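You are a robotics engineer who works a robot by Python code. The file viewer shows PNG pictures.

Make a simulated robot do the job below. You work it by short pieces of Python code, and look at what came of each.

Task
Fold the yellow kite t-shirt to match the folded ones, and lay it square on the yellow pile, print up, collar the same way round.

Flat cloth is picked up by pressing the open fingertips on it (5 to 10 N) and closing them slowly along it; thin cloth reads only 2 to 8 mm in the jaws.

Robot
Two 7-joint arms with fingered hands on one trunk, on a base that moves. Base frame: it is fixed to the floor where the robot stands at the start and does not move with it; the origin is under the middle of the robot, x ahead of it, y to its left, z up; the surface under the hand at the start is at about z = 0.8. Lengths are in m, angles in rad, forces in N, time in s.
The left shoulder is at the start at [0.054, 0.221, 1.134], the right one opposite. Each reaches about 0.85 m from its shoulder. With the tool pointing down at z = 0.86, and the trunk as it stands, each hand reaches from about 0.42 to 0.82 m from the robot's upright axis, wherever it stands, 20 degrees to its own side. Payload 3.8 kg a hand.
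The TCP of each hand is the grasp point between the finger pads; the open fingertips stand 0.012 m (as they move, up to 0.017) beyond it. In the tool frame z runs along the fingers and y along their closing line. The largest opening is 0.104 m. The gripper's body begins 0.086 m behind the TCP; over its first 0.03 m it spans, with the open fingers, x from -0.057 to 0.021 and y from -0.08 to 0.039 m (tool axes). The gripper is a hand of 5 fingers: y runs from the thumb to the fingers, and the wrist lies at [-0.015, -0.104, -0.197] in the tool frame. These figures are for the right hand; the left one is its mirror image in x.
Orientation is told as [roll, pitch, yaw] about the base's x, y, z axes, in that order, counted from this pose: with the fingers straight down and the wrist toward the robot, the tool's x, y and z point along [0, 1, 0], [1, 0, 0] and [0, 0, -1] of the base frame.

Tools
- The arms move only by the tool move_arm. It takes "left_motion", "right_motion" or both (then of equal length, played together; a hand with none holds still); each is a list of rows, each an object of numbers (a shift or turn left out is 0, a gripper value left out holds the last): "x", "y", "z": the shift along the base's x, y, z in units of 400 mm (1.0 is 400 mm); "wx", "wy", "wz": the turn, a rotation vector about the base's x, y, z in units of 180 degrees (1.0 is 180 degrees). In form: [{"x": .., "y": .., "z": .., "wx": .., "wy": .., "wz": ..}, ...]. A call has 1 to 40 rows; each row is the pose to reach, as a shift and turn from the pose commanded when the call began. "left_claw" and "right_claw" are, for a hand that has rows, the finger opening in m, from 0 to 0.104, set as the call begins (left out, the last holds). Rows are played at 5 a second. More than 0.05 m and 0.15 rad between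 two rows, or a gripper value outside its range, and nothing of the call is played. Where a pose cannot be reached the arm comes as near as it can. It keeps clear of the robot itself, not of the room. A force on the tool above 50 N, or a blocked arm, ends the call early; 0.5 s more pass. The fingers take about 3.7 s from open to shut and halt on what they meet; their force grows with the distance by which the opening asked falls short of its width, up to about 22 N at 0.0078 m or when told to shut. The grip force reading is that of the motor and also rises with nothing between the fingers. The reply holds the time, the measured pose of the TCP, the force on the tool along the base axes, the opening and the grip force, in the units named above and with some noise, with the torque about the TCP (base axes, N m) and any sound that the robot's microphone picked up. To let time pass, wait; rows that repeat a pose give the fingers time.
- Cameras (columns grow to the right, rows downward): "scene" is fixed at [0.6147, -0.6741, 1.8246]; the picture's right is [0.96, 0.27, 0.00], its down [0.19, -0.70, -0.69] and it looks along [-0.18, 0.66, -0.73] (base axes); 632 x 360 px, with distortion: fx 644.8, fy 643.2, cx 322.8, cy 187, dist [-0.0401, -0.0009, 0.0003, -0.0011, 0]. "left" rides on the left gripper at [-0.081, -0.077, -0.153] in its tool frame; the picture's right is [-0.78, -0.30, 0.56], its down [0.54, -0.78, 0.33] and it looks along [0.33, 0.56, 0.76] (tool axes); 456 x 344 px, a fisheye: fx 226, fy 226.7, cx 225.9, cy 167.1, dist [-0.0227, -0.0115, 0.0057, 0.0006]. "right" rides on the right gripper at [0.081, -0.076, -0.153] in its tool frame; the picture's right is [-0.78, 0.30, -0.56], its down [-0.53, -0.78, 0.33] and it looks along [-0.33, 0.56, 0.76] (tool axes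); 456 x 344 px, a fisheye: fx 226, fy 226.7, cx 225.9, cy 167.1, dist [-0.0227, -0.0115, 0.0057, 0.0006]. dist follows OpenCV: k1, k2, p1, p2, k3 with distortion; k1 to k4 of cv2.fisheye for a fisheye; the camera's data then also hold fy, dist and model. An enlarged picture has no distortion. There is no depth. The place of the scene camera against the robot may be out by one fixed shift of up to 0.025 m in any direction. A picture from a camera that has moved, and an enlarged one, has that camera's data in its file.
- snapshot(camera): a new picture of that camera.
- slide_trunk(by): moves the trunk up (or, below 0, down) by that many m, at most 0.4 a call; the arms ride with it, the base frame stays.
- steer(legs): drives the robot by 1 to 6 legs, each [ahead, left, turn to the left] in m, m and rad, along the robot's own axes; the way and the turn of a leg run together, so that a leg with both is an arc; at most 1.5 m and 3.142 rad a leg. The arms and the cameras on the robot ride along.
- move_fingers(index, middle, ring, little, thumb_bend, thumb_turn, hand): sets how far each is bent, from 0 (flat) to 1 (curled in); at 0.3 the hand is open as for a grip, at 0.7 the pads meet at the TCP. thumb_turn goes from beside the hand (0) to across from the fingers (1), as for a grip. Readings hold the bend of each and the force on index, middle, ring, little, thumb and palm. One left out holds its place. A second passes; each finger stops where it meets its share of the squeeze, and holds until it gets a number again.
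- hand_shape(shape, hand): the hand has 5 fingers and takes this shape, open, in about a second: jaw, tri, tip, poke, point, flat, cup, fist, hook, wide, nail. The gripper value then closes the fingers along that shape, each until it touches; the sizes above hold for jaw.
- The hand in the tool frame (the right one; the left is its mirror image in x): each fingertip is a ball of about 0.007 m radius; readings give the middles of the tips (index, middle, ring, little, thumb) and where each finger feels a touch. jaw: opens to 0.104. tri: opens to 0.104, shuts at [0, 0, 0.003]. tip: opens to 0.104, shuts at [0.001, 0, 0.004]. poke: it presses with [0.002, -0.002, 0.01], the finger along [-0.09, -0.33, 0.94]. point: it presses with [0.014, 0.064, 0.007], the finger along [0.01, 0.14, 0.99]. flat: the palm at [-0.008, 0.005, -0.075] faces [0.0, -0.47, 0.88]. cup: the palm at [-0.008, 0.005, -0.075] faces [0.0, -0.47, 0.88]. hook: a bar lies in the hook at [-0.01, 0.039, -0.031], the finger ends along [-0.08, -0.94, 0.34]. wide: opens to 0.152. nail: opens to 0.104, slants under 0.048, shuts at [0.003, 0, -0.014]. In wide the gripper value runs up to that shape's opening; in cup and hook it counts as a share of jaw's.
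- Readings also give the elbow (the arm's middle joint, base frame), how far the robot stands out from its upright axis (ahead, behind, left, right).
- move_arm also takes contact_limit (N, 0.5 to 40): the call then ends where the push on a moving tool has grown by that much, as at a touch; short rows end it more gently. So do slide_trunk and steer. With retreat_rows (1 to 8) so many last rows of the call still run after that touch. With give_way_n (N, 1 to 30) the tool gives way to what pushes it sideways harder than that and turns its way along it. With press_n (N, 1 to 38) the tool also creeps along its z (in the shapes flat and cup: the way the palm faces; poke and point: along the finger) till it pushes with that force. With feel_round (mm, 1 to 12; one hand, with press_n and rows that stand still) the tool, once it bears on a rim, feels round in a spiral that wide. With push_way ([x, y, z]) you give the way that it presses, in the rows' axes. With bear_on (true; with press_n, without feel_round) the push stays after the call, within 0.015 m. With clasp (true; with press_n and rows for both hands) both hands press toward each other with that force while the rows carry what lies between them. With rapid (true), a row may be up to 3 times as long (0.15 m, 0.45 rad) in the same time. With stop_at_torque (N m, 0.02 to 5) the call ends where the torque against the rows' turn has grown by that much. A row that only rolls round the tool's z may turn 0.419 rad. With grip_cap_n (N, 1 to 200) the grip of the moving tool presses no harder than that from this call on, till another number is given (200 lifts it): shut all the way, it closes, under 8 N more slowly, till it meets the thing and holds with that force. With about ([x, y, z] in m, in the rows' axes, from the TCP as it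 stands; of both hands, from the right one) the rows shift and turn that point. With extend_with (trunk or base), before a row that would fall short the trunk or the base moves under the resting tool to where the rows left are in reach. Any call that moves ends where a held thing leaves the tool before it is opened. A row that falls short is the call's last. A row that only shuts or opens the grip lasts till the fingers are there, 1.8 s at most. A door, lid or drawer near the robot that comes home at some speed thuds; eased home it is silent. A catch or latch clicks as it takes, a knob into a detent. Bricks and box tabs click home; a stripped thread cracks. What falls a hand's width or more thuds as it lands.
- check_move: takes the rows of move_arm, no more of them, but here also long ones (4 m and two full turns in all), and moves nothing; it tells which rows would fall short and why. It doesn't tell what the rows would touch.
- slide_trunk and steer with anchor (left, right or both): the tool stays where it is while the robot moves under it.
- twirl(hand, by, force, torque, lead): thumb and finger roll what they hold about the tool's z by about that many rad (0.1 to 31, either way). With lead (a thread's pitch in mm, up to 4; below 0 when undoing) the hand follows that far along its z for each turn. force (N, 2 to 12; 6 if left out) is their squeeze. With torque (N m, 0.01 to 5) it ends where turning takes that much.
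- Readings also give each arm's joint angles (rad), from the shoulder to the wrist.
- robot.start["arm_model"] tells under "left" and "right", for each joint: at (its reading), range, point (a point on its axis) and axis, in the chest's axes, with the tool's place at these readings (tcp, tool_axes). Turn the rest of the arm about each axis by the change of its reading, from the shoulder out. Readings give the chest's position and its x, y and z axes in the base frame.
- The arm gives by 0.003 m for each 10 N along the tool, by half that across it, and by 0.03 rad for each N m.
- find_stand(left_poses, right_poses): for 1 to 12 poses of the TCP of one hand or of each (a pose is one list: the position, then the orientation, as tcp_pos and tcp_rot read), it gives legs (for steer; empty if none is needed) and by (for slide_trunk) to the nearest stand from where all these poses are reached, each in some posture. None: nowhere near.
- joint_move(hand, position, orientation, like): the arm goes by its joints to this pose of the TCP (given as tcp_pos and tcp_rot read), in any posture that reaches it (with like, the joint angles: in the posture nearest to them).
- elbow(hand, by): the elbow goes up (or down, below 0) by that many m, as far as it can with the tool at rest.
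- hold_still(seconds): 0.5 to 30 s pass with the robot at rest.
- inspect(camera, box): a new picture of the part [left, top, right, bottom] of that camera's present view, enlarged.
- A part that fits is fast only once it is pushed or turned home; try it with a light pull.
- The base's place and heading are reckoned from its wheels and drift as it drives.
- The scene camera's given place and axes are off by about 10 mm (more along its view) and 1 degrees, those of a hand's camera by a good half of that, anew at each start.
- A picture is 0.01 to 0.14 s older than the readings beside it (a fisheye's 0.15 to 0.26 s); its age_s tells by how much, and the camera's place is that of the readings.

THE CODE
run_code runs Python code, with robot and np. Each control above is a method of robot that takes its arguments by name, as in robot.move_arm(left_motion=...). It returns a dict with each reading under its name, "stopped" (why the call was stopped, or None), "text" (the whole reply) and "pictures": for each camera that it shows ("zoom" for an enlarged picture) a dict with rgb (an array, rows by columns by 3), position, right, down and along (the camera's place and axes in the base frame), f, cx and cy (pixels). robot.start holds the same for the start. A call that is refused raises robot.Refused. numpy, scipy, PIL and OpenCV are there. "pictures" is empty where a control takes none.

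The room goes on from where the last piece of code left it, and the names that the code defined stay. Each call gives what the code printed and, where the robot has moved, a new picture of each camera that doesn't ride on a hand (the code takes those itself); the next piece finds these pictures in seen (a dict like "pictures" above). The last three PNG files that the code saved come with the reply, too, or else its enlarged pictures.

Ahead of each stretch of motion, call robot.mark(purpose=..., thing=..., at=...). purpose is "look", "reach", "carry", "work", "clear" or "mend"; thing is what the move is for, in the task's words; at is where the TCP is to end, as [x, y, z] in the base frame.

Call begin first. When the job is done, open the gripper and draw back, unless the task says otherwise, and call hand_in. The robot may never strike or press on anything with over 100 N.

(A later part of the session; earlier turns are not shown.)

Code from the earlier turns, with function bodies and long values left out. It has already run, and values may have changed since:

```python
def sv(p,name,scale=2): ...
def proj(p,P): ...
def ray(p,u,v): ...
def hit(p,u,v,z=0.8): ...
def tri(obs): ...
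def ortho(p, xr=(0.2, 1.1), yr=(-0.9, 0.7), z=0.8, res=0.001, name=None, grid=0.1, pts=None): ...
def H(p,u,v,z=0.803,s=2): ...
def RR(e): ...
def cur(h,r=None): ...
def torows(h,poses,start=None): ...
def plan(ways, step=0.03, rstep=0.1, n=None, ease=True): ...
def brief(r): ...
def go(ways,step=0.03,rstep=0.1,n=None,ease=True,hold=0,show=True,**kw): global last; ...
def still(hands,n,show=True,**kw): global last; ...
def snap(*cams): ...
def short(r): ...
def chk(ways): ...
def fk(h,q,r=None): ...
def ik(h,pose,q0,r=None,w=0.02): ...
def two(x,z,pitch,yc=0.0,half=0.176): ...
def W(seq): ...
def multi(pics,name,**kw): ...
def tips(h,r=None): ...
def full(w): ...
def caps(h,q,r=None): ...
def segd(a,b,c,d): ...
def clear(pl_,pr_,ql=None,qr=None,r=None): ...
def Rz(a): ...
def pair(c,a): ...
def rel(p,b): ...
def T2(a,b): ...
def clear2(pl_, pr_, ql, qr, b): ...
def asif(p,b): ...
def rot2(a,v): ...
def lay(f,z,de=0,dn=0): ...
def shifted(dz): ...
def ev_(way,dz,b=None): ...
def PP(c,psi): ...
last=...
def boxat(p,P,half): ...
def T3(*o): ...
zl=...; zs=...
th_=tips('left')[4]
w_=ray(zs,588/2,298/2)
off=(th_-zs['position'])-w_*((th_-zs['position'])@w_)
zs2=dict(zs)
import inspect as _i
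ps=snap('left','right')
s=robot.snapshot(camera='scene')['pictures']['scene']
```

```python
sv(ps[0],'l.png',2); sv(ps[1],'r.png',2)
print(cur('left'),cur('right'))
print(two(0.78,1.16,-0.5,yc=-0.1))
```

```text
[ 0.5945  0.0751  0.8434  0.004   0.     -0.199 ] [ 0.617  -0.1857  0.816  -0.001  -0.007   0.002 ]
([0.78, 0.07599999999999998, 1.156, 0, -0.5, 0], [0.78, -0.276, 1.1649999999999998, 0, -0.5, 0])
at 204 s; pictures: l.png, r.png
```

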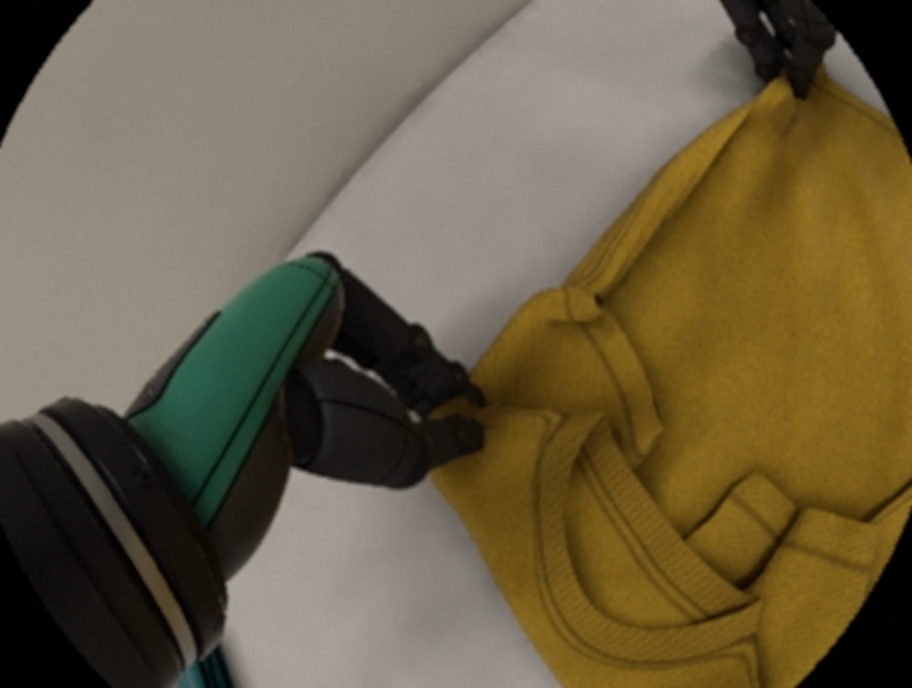

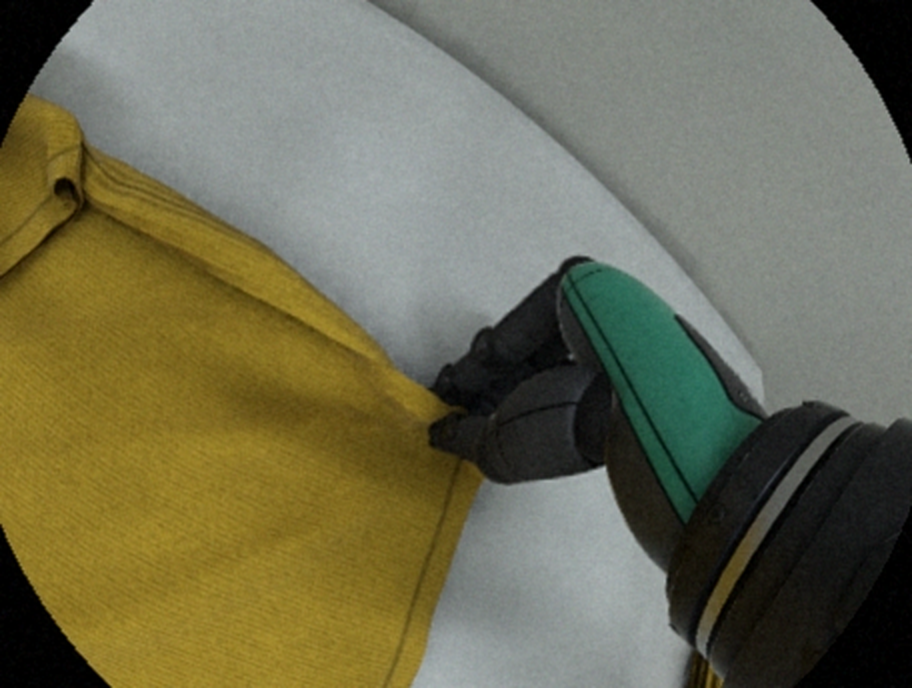

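```python
robot.mark(purpose='mend',thing='yellow kite t-shirt',at=[0.76,0.075,1.16])
ways=W([([0.600,0.088,0.885,0,-0.08,-0.15],[0.622,-0.200,0.868,0,-0.08,0]),
        ([0.640,0.092,0.985,0,-0.25,-0.06],[0.655,-0.238,0.990,0,-0.25,0]),
        ([0.700,0.082,1.090,0,-0.40,0],[0.705,-0.262,1.110,0,-0.40,0]),
        ([0.750,0.075,1.165,0,-0.50,0],[0.750,-0.272,1.195,0,-0.50,0])])
c=chk(ways); print(c['text'][:400])
if 'every row' in c['text']:
    go(ways,step=0.022,hold=2)
    ps=snap('left','right'); sv(ps[0],'l.png',2); sv(ps[1],'r.png',2)
```

```text
every row is in reach
every row is in reach
left fingertips at the last pose, as now bent (base frame): [[0.756, 0.067, 1.163], [0.755, 0.085, 1.162], [0.751, 0.103, 1.164], [0.746, 0.118, 1.177], [0.744, 0.073, 1.157]]
right fingertips at the last pose, as now bent (base frame): [[0.755, -0.266, 1.188], [0.756, -0.285, 1.187], [0.75, -0.301, 1.19], [0.746, -0.316, 1.201], [0.746, -0.274, 1.184]]
t 209.3 stopped None
left [0.7501, 0.0725, 1.1658] [-0.006, -0.496, 0.003] F [-0.5, -3.1, -0.1] gap 0.0 gf 22.2 ff [0.0, 0.0, 0.0, 0.0, 0.0, 0.1]
right [0.7502, -0.2723, 1.1904] [-0.002, -0.49, 0.0] F [-0.3, 4.3, -0.5] gap 0.0 gf 22.1 ff [0.0, 0.0, 0.0, 0.1, 0.0, 0.0]
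["left joints allow a turn about the tool's z of: [1.222, -1.222]", "right joints allow a turn about the tool's z of: [1.222, -1.047]"]
at 210 s; pictures: scene, l.png, r.png
```

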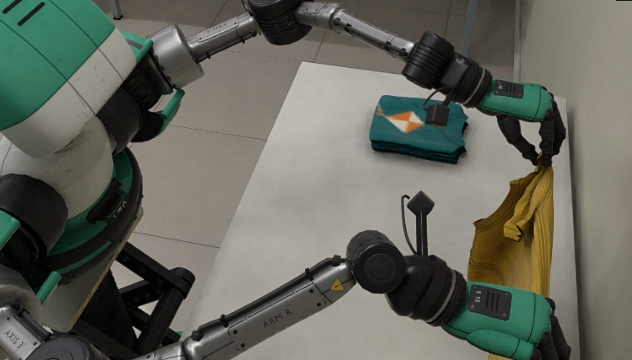

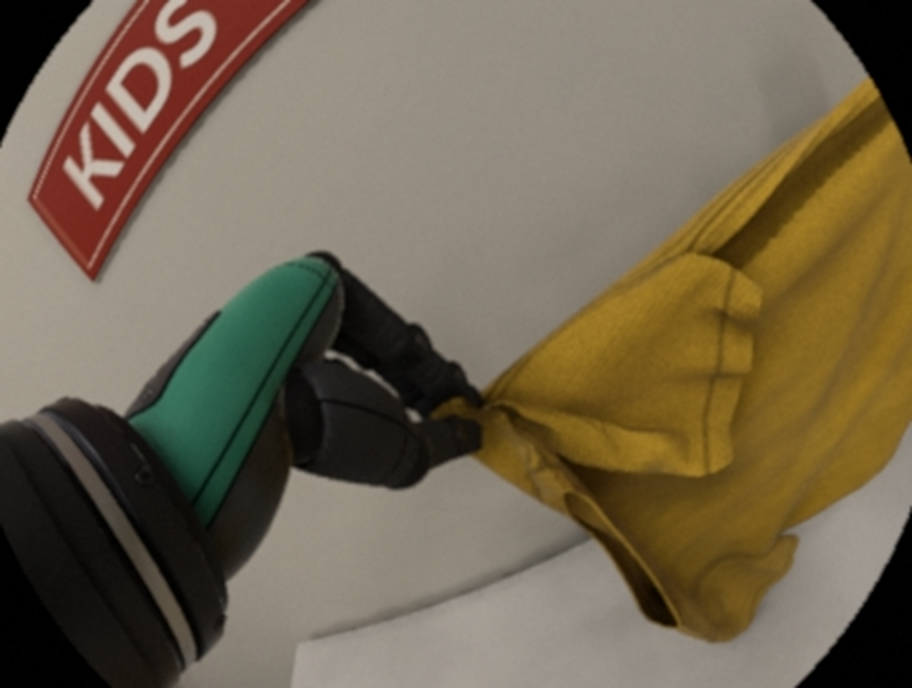

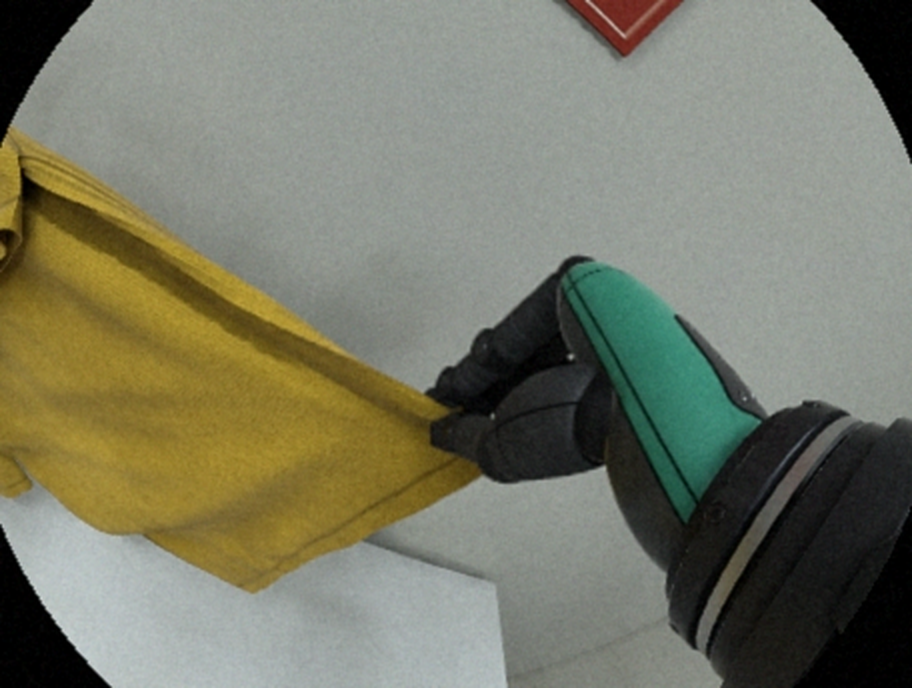

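```python
z1=robot.inspect(camera='left',box=[250,210,430,344])['pictures']['zoom']
z2=robot.inspect(camera='scene',box=[430,130,632,360])['pictures']['zoom']
z3=robot.inspect(camera='right',box=[0,180,200,330])['pictures']['zoom']
sv(z1,'z1.png',2); sv(z2,'z2.png',2); sv(z3,'z3.png',2)
```

```text
at 211 s; pictures: z1.png, z2.png, z3.png
```

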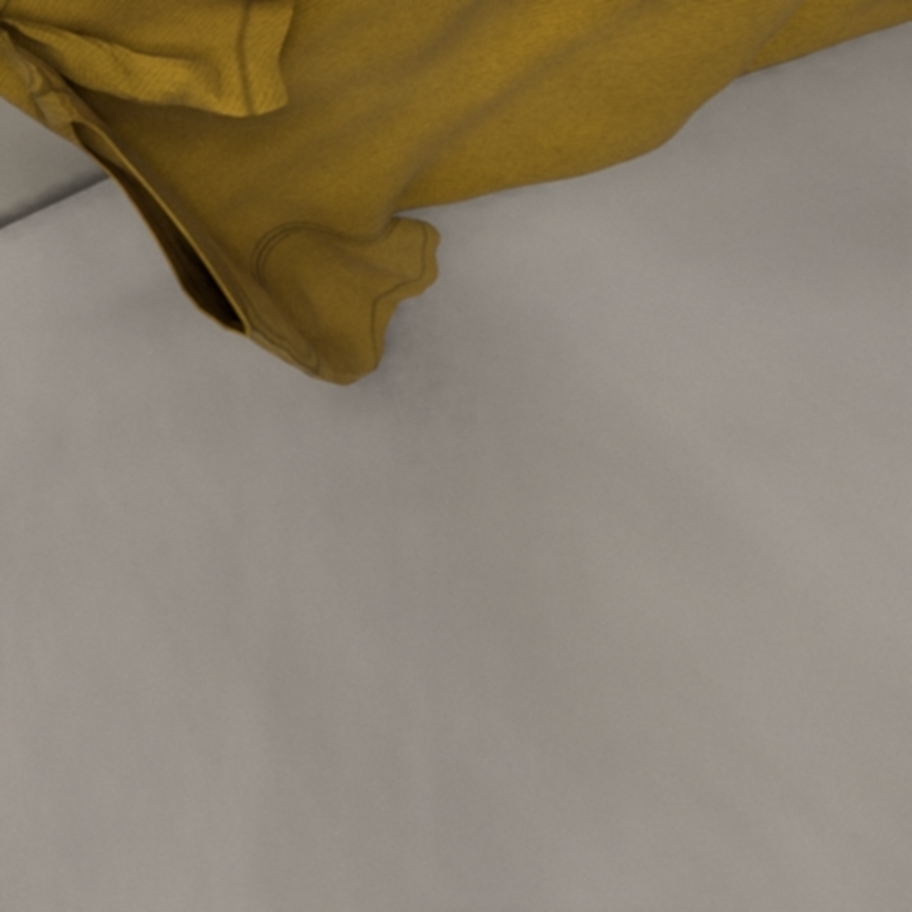

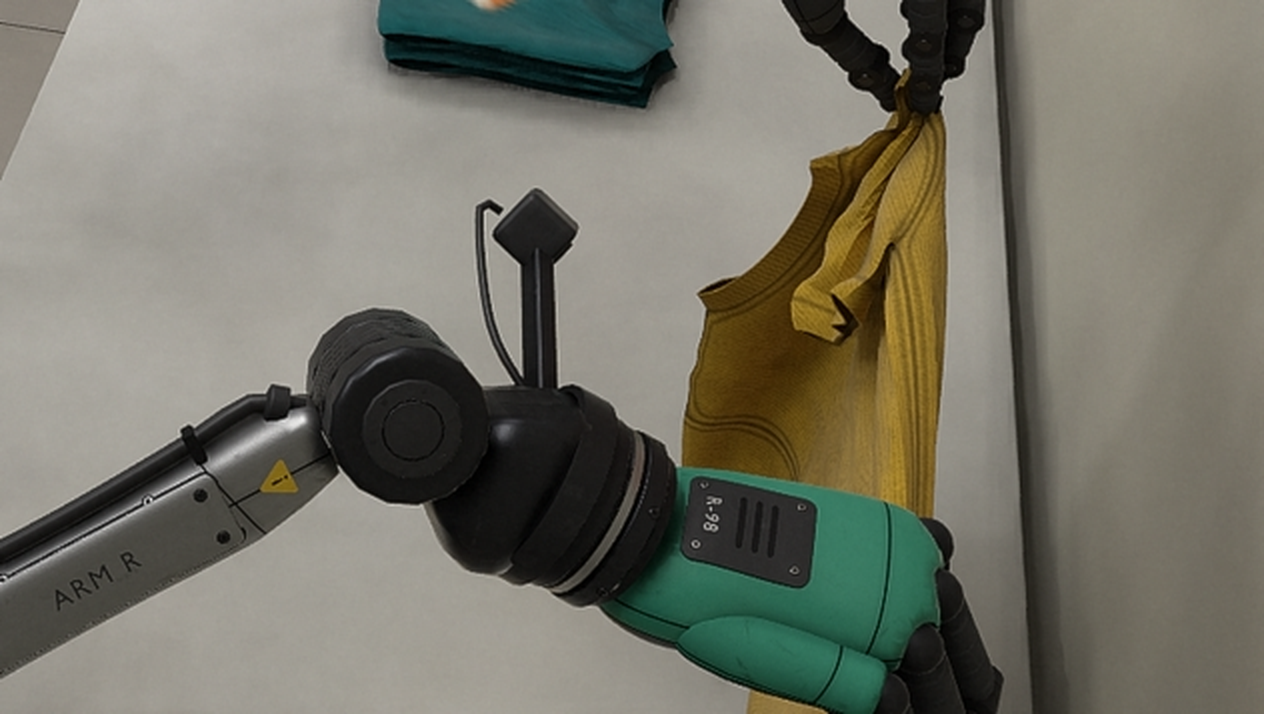

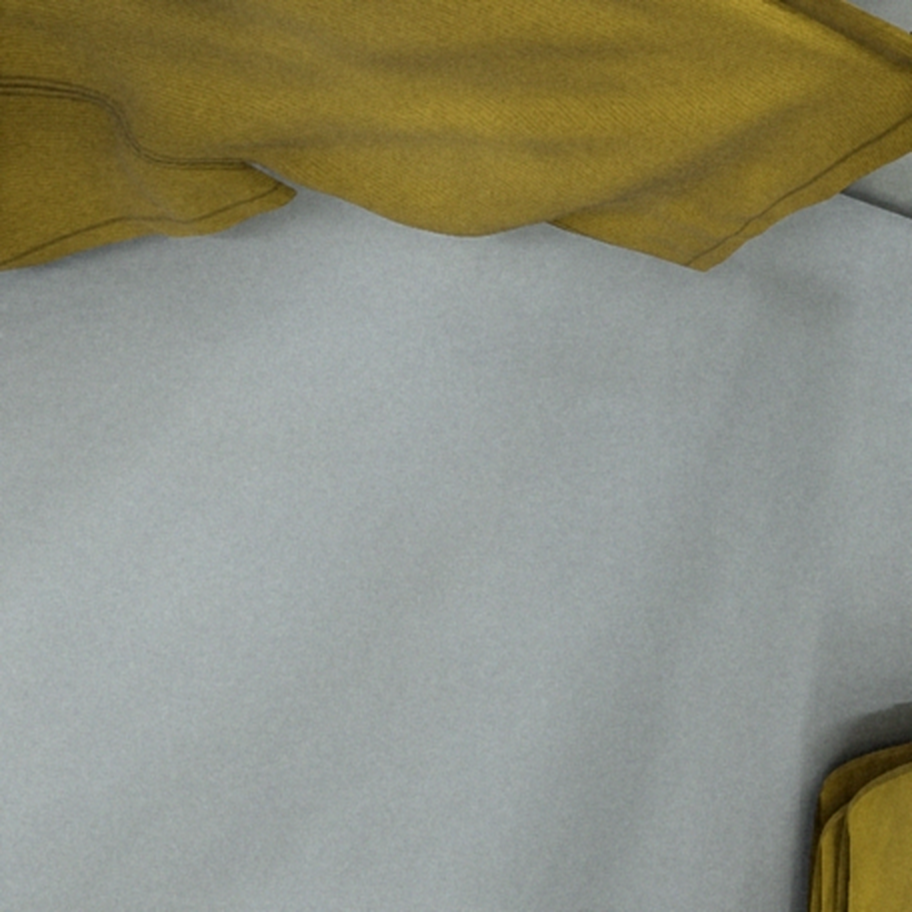

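```python
print(T3((z1,435,228),(z3,297,193)))
print(T3((z1,390,213),(z3,245,162)))
# lower neck point, in left zoom and scene zoom
print(T3((z1,245,333),(z2,700,293)))
print(T3((z1,75,122),(z2,812,160)))
for x in (0.72,0.75,0.78):
    for nm,p,u,v in (('tip',z1,345,383),('hem',z3,705,270)):
        d=ray(p,u/2,v/2); 
        if isinstance(d,tuple): d=d[1]
        o=np.array(p['position']); t=(x-o[0])/d[0]; print(nm,np.round(o+t*d,3))
```

```text
(array([ 0.7555, -0.0571,  0.8686]), array([0.0037, 0.0037]))
(array([ 0.7527, -0.0399,  0.9024]), array([0.0009, 0.0009]))
(array([0.6746, 0.0354, 1.0317]), array([0.0044, 0.0044]))
(array([0.7067, 0.0375, 1.1394]), array([0.0018, 0.0018]))
tip [0.72  0.041 0.763]
hem [ 0.72  -0.255  1.026]
tip [0.75  0.055 0.625]
hem [ 0.75  -0.272  0.954]
tip [0.78  0.069 0.487]
hem [ 0.78  -0.289  0.881]
at 211 s; pictures: none, as the robot has not moved
```

```python
print('shoulder',T3((z1,315,368),(z2,686,420)))
z4=robot.inspect(camera='left',box=[210,150,420,330])['pictures']['zoom']
z5=robot.inspect(camera='scene',box=[450,150,580,300])['pictures']['zoom']
sv(z4,'z4.png',2); sv(z5,'z5.png',2)
print(z4['rgb'].shape,z5['rgb'].shape)
```

```text
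shoulder (array([0.6857, 0.032 , 0.9281]), array([0.0052, 0.0052]))
(456, 456, 3) (357, 632, 3)
at 211 s; pictures: z4.png, z5.png
```

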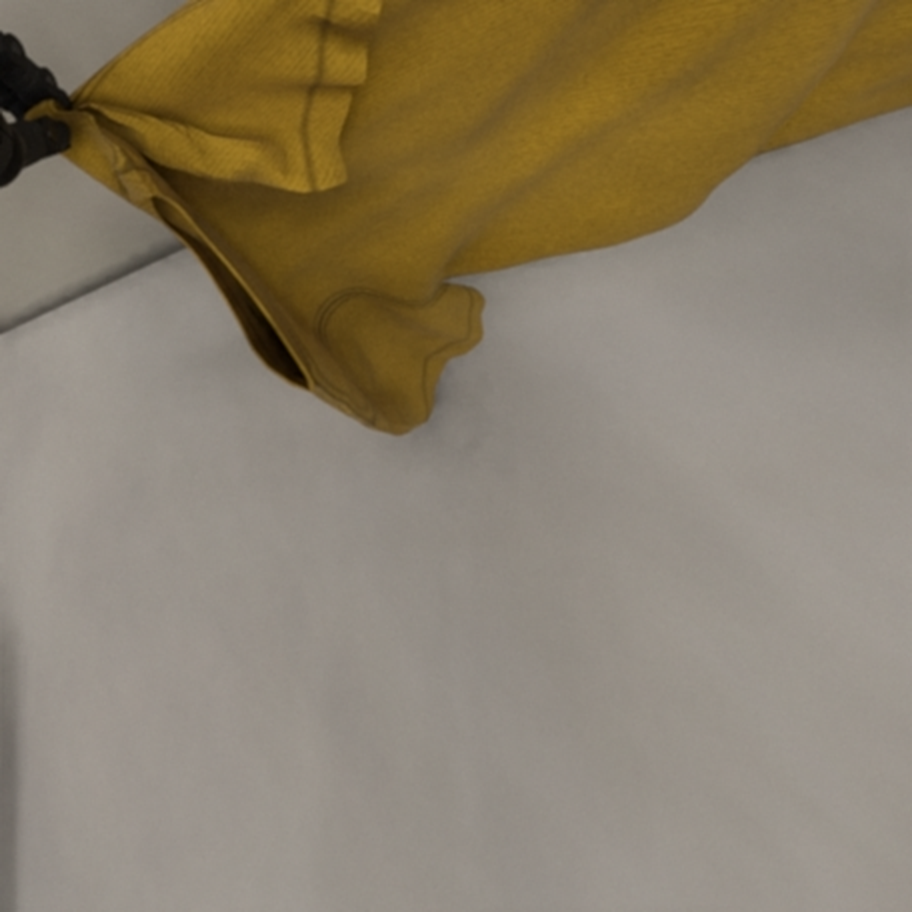

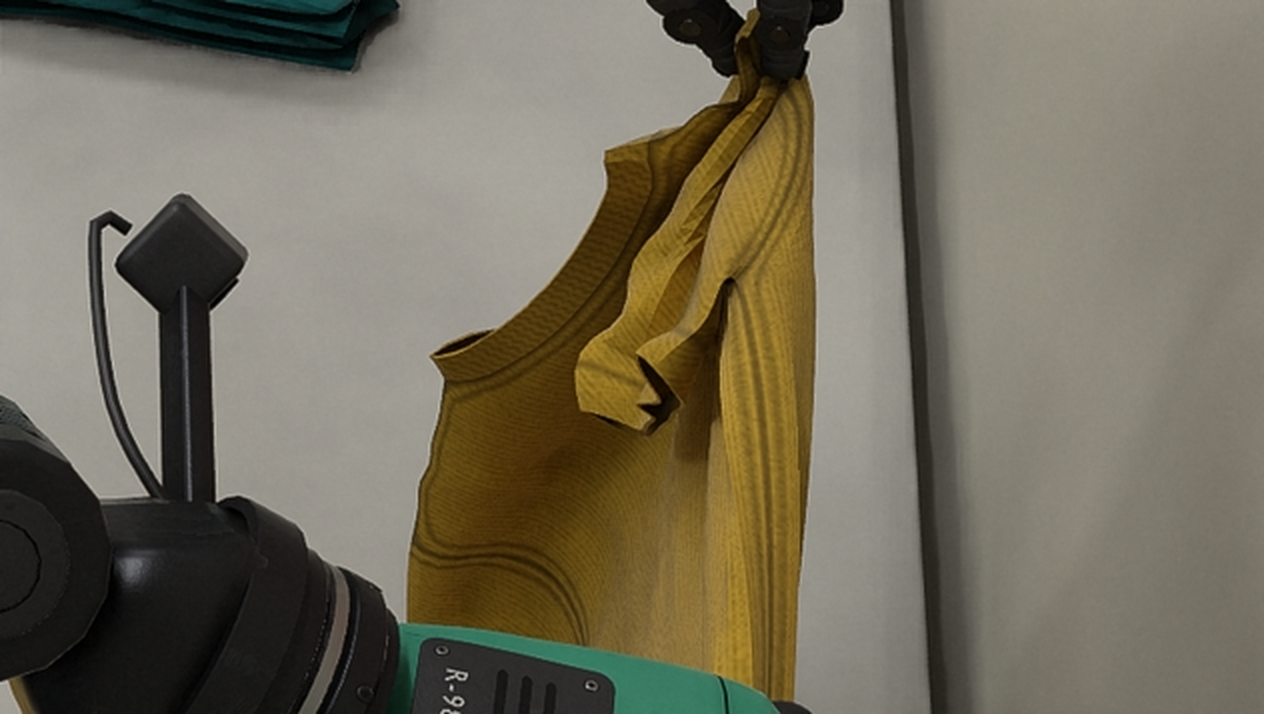

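```python
robot.mark(purpose='mend',thing='yellow kite t-shirt',at=[0.79,0.065,1.16])
ways=W([([0.790,0.060,1.165,0,-0.50,-0.95],[0.790,-0.272,1.225,0,-0.55,0])])
c=chk(ways); print(c['text'][:600])
if 'every row' in c['text']:
    go(ways,step=0.022,rstep=0.13,hold=2)
    ps=snap('left','right'); sv(ps[0],'l.png',2); sv(ps[1],'r.png',2)
    z5=robot.inspect(camera='scene',box=[440,120,632,340])['pictures']['zoom']; sv(z5,'z5.png',2)
```

```text
left hand would fall short: row 1 (row 1: the arm is stretched; short by 0.011 m and 0.227 rad; no clear posture reaches the last pose from here; it does with the base 0.1 m ahead and 0.0 to the left; with extend_with the robot lo
left hand would fall short: row 1 (row 1: the arm is stretched; short by 0.011 m and 0.227 rad; no clear posture reaches the last pose from here; it does with the base 0.1 m ahead and 0.0 to the left; with extend_with the robot looks for a place from which the rows are in reach)
left fingertips at the last pose, as now bent (base frame): [[0.788, 0.053, 1.162], [0.802, 0.063, 1.161], [0.813, 0.078, 1.164], [0.822, 0.091, 1.177], [0.787, 0.067, 1.157]]
right fingertips at the last pose, as now bent (base frame): [[0.794, -0.266, 1.222], [0.796, -0.285, 1.222], [0.79, -0.301, 1.224], [0.786, -0.
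at 211 s; pictures: scene
```

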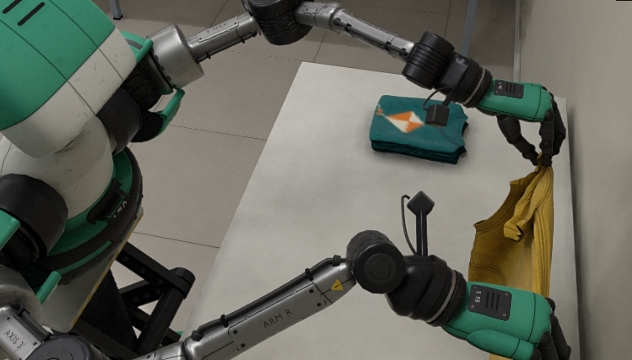

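```python
from scipy.spatial.transform import Rotation as Rot
print(cur('left'),cur('right'))
def rpy_of(R): return list(Rot.from_matrix(R).as_euler('xyz'))
def Ry(a): return Rot.from_euler('y',a).as_matrix()
for x in (0.76,0.78):
  for nm,R in (('base-0.7',Rz(-0.7)@Ry(-0.5)),('tool-0.7',Ry(-0.5)@Rz(-0.7)),('tool-0.95',Ry(-0.5)@Rz(-0.95)),('tool-0.95 p.7',Ry(-0.7)@Rz(-0.95))):
    c=chk(W([([x,0.060,1.165]+rpy_of(R),[x,-0.272,1.225,0,-0.55,0])]))
    print(x,nm,np.round(rpy_of(R),2),c['text'][:110].replace('\n',' '))
```

```text
[ 0.7501  0.0725  1.1658 -0.006  -0.496   0.003 ] [ 0.7502 -0.2723  1.1904 -0.002  -0.49    0.    ]
every row is in reach
0.76 base-0.7 [ 0.  -0.5 -0.7] every row is in reach left fingertips at the last pose, as now bent (base frame): [[0.76, 0.053, 1.162], [0.77
every row is in reach
0.76 tool-0.7 [ 0.34 -0.38 -0.76] every row is in reach left fingertips at the last pose, as now bent (base frame): [[0.761, 0.054, 1.159], [0.7
every row is in reach
0.76 tool-0.95 [ 0.42 -0.28 -1.01] every row is in reach left fingertips at the last pose, as now bent (base frame): [[0.76, 0.055, 1.158], [0.77
every row is in reach
0.76 tool-0.95 p.7 [ 0.6  -0.38 -1.07] every row is in reach left fingertips at the last pose, as now bent (base frame): [[0.761, 0.055, 1.158], [0.7
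every row is in reach
0.78 base-0.7 [ 0.  -0.5 -0.7] every row is in reach left fingertips at the last pose, as now bent (base frame): [[0.78, 0.053, 1.162], [0.79
every row is in reach
0.78 tool-0.7 [ 0.34 -0.38 -0.76] every row is in reach left fingertips at the last pose, as now bent (base frame): [[0.781, 0.054, 1.159], [0.7
every row is in reach
0.78 tool-0.95 [ 0.42 -0.28 -1.01] every row is in reach left fingertips at the last pose, as now bent (base frame): [[0.78, 0.055, 1.158], [0.79
every row is in reach
0.78 tool-0.95 p.7 [ 0.6  -0.38 -1.07] every row is in reach left fingertips at the last pose, as now bent (base frame): [[0.781, 0.055, 1.158], [0.7
at 211 s; pictures: scene
```

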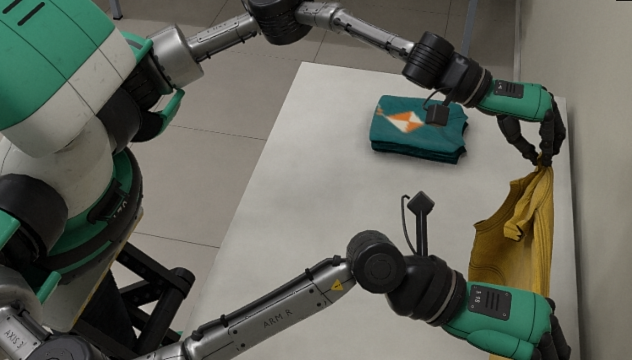

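```python
robot.mark(purpose='mend',thing='yellow kite t-shirt',at=[0.785,0.06,1.165])
R=Rz(-0.5)@Ry(-0.5)@Rz(-0.4)
ways=W([([0.785,0.060,1.165]+rpy_of(R),[0.785,-0.272,1.225,0,-0.55,0])])
c=chk(ways); print(c['text'][:100])
if 'every row' in c['text']:
    go(ways,step=0.022,rstep=0.13,hold=2)
    ps=snap('left','right'); sv(ps[0],'l.png',2); sv(ps[1],'r.png',2)
    z5=robot.inspect(camera='scene',box=[440,120,632,340])['pictures']['zoom']; sv(z5,'z5.png',2)
```

```text
left hand would fall short: row 1 (row 1: the arm is stretched; short by 0.003 m and 0.052 rad; no clear posture reaches the last pose from here; it does with the base 0.1 m ahead and 0.0 to the left; it does with the tool turned 
left hand would fall short: row 1 (row 1: the arm is stretched; short by 0.003 m and 0.052 rad; no c
at 211 s; pictures: scene
```

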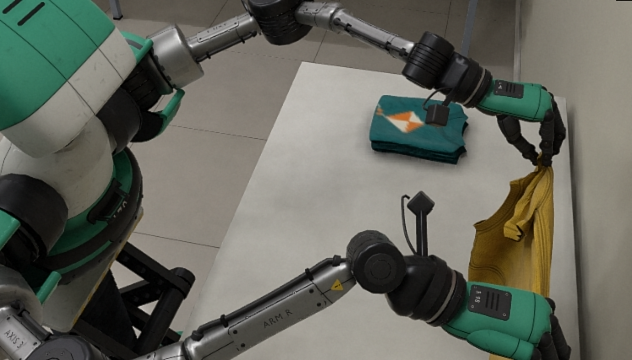

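```python
robot.mark(purpose='mend',thing='yellow kite t-shirt',at=[0.78,0.06,1.165])
R=Ry(-0.5)@Rz(-0.9)
ways=W([([0.78,0.060,1.165]+rpy_of(R),[0.78,-0.272,1.225,0,-0.55,0])])
c=chk(ways); print(c['text'][:100])
if 'every row' in c['text']:
    go(ways,step=0.022,rstep=0.13,hold=2)
    ps=snap('left','right'); sv(ps[0],'l.png',2); sv(ps[1],'r.png',2)
    z5=robot.inspect(camera='scene',box=[440,120,632,340])['pictures']['zoom']; sv(z5,'z5.png',2)
```

```text
every row is in reach
every row is in reach
left fingertips at the last pose, as now bent (base frame): [[0.78, 0.055, 1.1
t 213.7 stopped None
left [0.7804, 0.0614, 1.1633] [0.405, -0.304, -0.96] F [-0.4, -0.9, -0.1] gap 0.0 gf 21.7 ff [0.1, 0.1, 0.0, 0.0, 0.1, 0.0]
right [0.7804, -0.2733, 1.2248] [0.0, -0.553, -0.003] F [-0.2, 1.9, -0.1] gap 0.0 gf 21.7 ff [0.1, 0.0, 0.1, 0.0, 0.1, 0.0]
["left joints allow a turn about the tool's z of: [0.0, -1.92]", "right joints allow a turn about the tool's z of: [0.873, -0.698]"]
at 215 s; pictures: scene, l.png, r.png, z5.png
```

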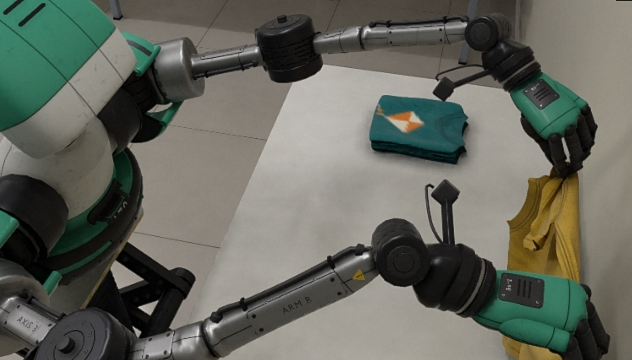

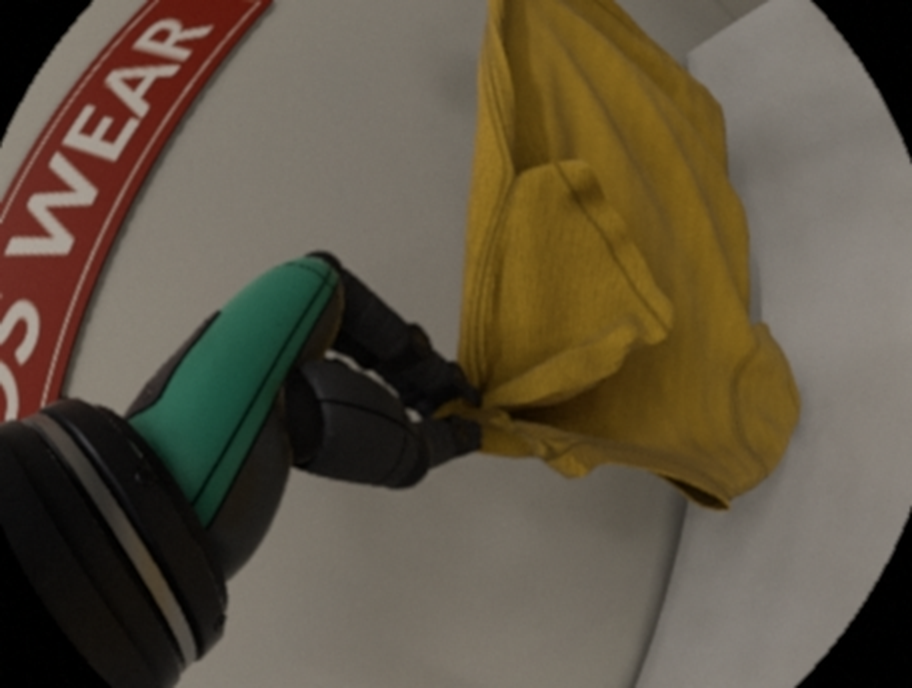

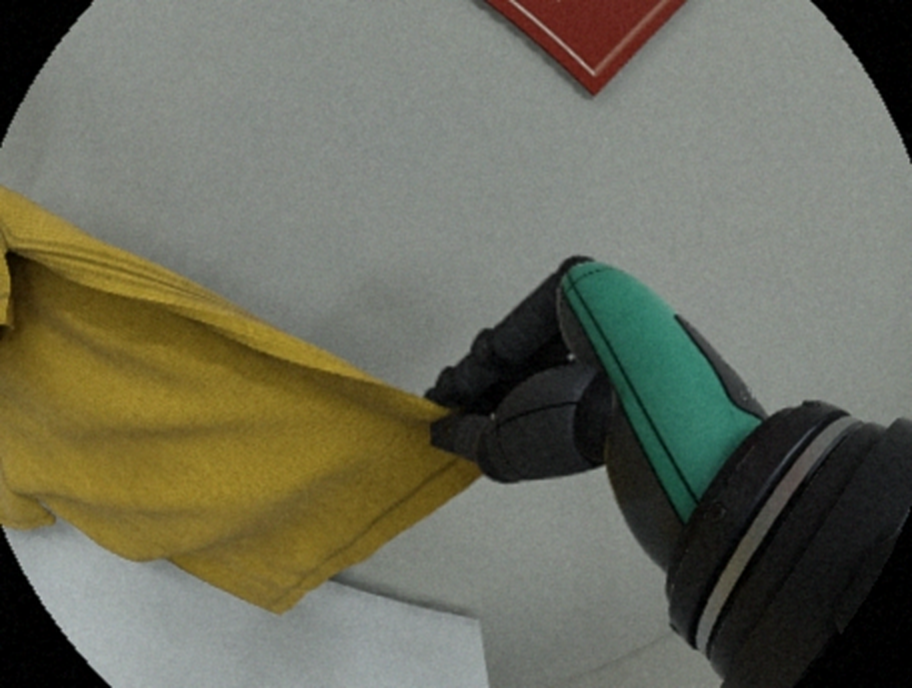

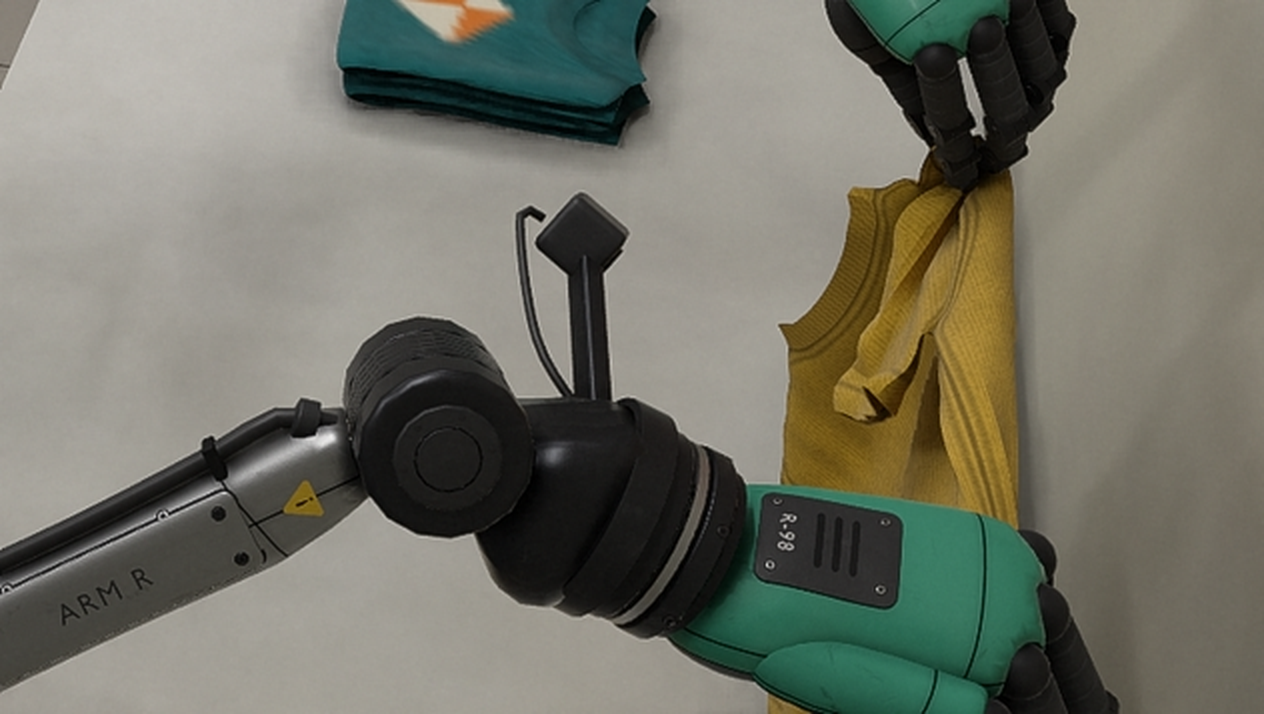

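```python
print('neck low',T3((ps[0],728,509),(z5,779,325)))
print('neck up',T3((ps[0],575,477),(z5,850,190)))
print('cuff pit side',T3((ps[0],762,323),(ps[1],54,522)))
z4=robot.inspect(camera='left',box=[300,110,440,290])['pictures']['zoom']; sv(z4,'z4.png',2)
```

```text
neck low (array([0.726 , 0.0752, 1.014 ]), array([0.0036, 0.0036]))
neck up (array([0.7368, 0.0706, 1.1235]), array([0.0041, 0.0041]))
cuff pit side (array([ 0.7928, -0.0873,  0.8752]), array([0.0001, 0.0001]))
at 215 s; pictures: z4.png
```

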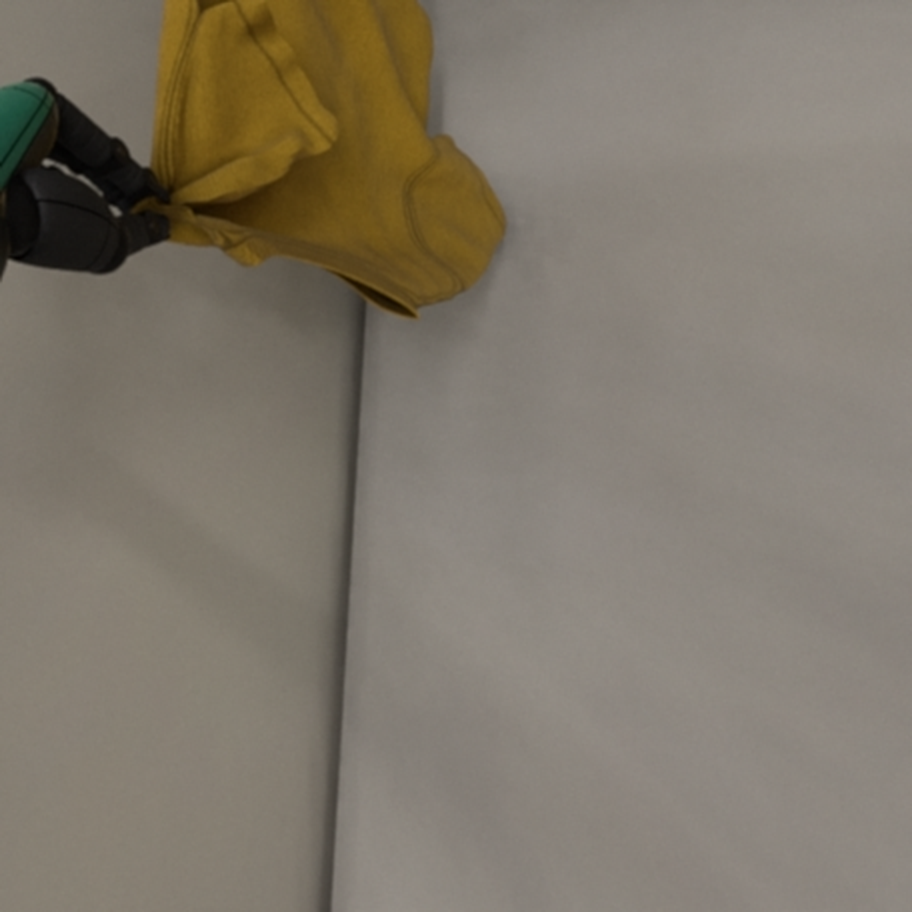

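```python
robot.mark(purpose='mend',thing='yellow kite t-shirt',at=[0.45,0.015,0.83])
prof=[(0.780,1.135,0.000,0.00),(0.770,1.112,-0.003,0.03),(0.722,1.080,-0.014,0.10),(0.640,1.015,-0.030,0.25),(0.595,0.985,-0.037,0.35),(0.535,0.915,-0.043,0.55),(0.475,0.853,-0.046,0.85),(0.450,0.830,-0.046,1.0)]
seq=[]
for x,z,dy,s in prof:
    a=s*np.pi/2; off=0.058-0.013*s
    L=[x,0.060+dy,z]+rpy_of(Ry(-0.5+0.15*s)@Rz(-0.9+0.15*s))
    Rr=[x-off*np.sin(a),-0.272+dy-0.002*s,z+off*np.cos(a)+0.004*s,0,-0.55+0.2*s,0]
    seq.append((L,Rr))
for L,Rr in seq: print(np.round(L,3),np.round(Rr,3),round(np.linalg.norm(np.array(L[:3])-Rr[:3]),3))
ways=W(seq); c=chk(ways); print(c['text'][:100])
if 'every row' in c['text']:
    go(ways,step=0.022,hold=1,contact_limit=None) if False else go(ways,step=0.022,hold=1)
    ps=snap('left','right'); sv(ps[0],'l.png',2); sv(ps[1],'r.png',2)
    z5=robot.inspect(camera='scene',box=[240,170,600,360])['pictures']['zoom']; sv(z5,'z5.png',2)
```

```text
[ 0.78   0.06   1.135  0.404 -0.303 -0.962] [ 0.78  -0.272  1.193  0.    -0.55   0.   ] 0.337
[ 0.77   0.057  1.112  0.399 -0.302 -0.957] [ 0.767 -0.275  1.17   0.    -0.544  0.   ] 0.337
[ 0.722  0.046  1.08   0.387 -0.3   -0.944] [ 0.713 -0.286  1.136  0.    -0.53   0.   ] 0.337
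[ 0.64   0.03   1.015  0.362 -0.295 -0.917] [ 0.619 -0.303  1.067  0.    -0.5    0.   ] 0.337
[ 0.595  0.023  0.985  0.345 -0.29  -0.899] [ 0.567 -0.31   1.032  0.    -0.48   0.   ] 0.337
[ 0.535  0.017  0.915  0.313 -0.281 -0.862] [ 0.496 -0.316  0.95   0.    -0.44   0.   ] 0.337
[ 0.475  0.014  0.853  0.266 -0.264 -0.808] [ 0.429 -0.32   0.867  0.    -0.38   0.   ] 0.337
[ 0.45   0.014  0.83   0.244 -0.254 -0.781] [ 0.405 -0.32   0.834  0.    -0.35   0.   ] 0.337
right hand would fall short: row 7, 8 (row 7: joint 4 at its end (1 is at the shoulder); short by 0.036 m and 0.017 rad; the last pose is in reach with the trunk moved by 0.05 m; with extend_with the robot looks for a place from w
right hand would fall short: row 7, 8 (row 7: joint 4 at its end (1 is at the shoulder); short by 0.
at 215 s; pictures: scene
```

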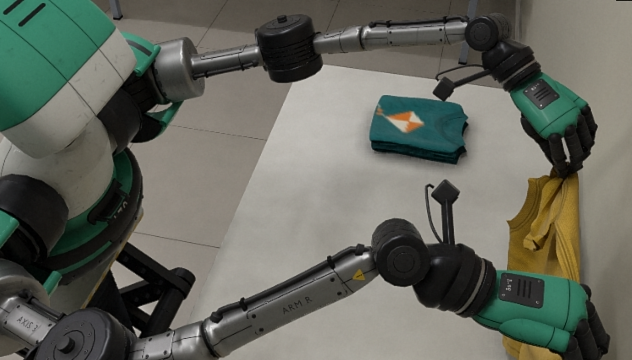

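```python
prof=[(0.780,1.135,0.000,0.00),(0.770,1.112,-0.003,0.03),(0.722,1.080,-0.014,0.10),(0.640,1.015,-0.030,0.25),(0.595,0.985,-0.037,0.35),(0.538,0.915,-0.043,0.55),(0.482,0.853,-0.046,0.85),(0.460,0.830,-0.046,1.0)]
seq=[]
for x,z,dy,s in prof:
    a=s*np.pi/2; off=0.058-0.016*s
    L=[x,0.060+dy,z]+rpy_of(Ry(-0.5+0.2*s)@Rz(-0.9+0.15*s))
    Rr=[x-off*np.sin(a),-0.272+dy-0.002*s,z+off*np.cos(a)+0.002*s,0,-0.55+0.43*s,0]
    seq.append((L,Rr))
ways=W(seq); c=chk(ways); print(c['text'][:300])
if 'every row' in c['text']:
    go(ways,step=0.022,hold=1)
    ps=snap('left','right'); sv(ps[0],'l.png',2); sv(ps[1],'r.png',2)
    z5=robot.inspect(camera='scene',box=[240,170,600,360])['pictures']['zoom']; sv(z5,'z5.png',2)
```

```text
every row is in reach
every row is in reach
left fingertips at the last pose, as now bent (base frame): [[0.461, 0.007, 0.826], [0.471, 0.019, 0.828], [0.478, 0.035, 0.836], [0.485, 0.045, 0.853], [0.455, 0.021, 0.825]]
right fingertips at the last pose, as now bent (base frame): [[0.42, -0.312, 0.828], [0.422, -0.331, 0
t 220.5 stopped None
left [0.4595, 0.0145, 0.8308] [0.211, -0.215, -0.778] F [-0.7, -1.3, 0.2] gap 0.0 gf 21.5 ff [0.0, 0.1, 0.0, 0.1, 0.0, 0.0]
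right [0.4178, -0.3196, 0.8318] [0.002, -0.121, -0.002] F [0.3, 2.3, -0.5] gap 0.0 gf 22.5 ff [0.1, 0.0, 0.1, 0.1, 0.0, 0.0]
["left joints allow a turn about the tool's z of: [0.524, -2.094]", "right joints allow a turn about the tool's z of: [1.745, -4.189]"]
at 221 s; pictures: scene, l.png, r.png, z5.png
```

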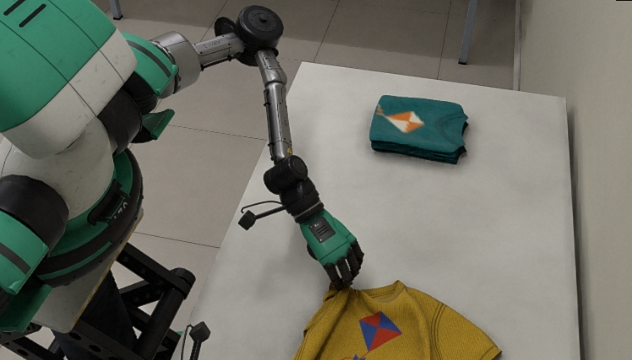

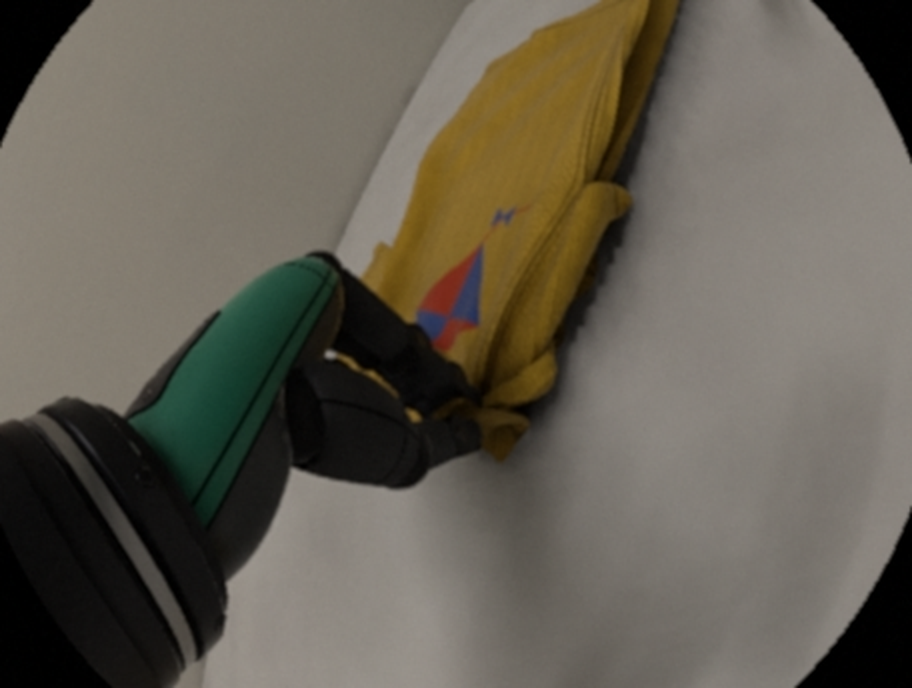

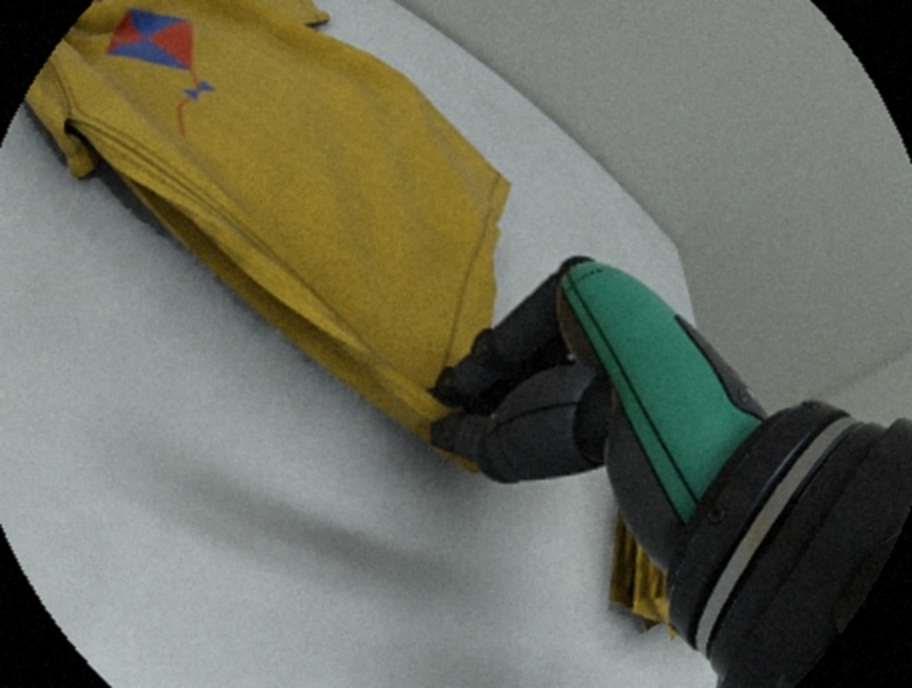

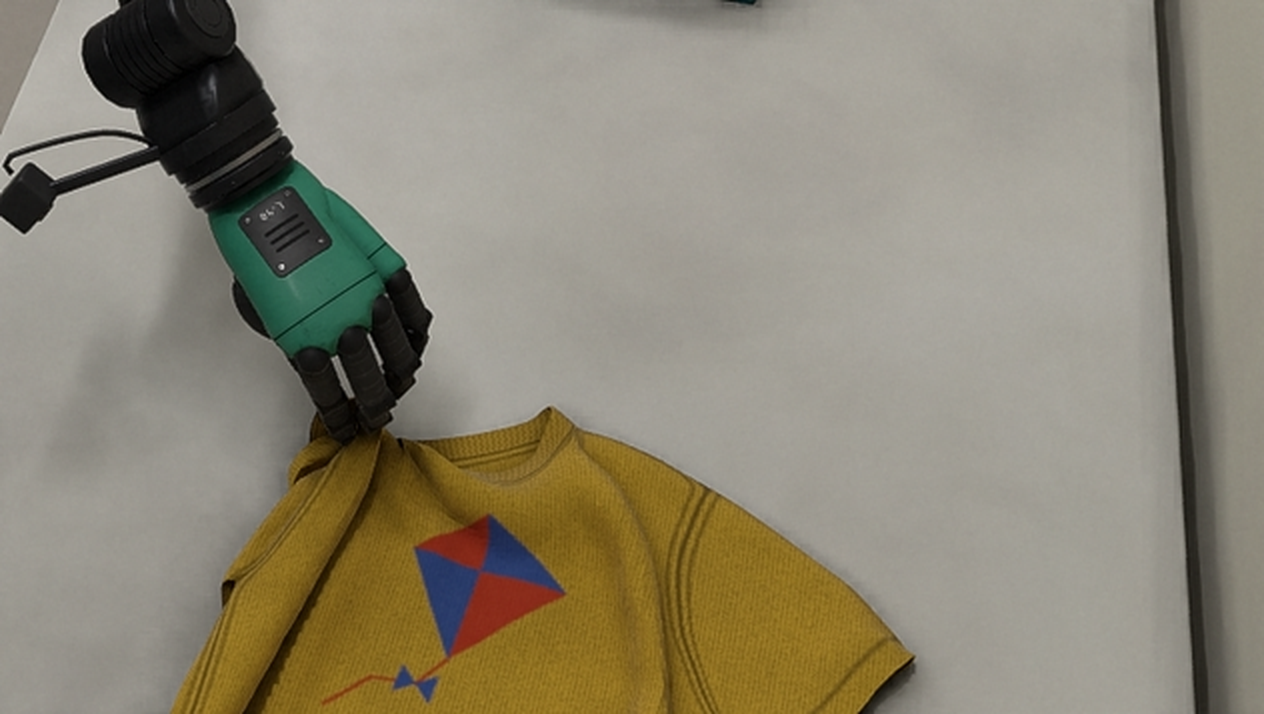

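```python
ortho(z5,xr=(0.35,0.9),yr=(-0.45,0.2),z=0.803,res=0.0007,name='o1.png',grid=0.05)
ortho(ps[1],xr=(0.35,0.9),yr=(-0.45,0.2),z=0.809,res=0.0007,name='o2.png',grid=0.05)
for nm,u,v in (('neck far',552,407),('tip',915,660),('shoulder',700,483),('kite top',490,516),('kite bottom',450,657)):
    print(nm,np.round(hit(z5,u/2,v/2,0.806),3))
for nm,u,v in (('hem far',511,184),('cuff',331,17),('kite top',130,9),('kite bottom',192,70)):
    print(nm,np.round(hit(ps[1],u/2,v/2,0.809),3))
```

```text
neck far [0.562 0.056 0.806]
tip [ 0.767 -0.047  0.806]
shoulder [0.648 0.029 0.806]
kite top [ 0.544 -0.022  0.806]
kite bottom [ 0.542 -0.108  0.806]
hem far [ 0.657 -0.33   0.809]
cuff [ 0.718 -0.107  0.809]
kite top [ 0.559 -0.003  0.809]
kite bottom [ 0.536 -0.098  0.809]
at 221 s; pictures: o1.png, o2.png
```

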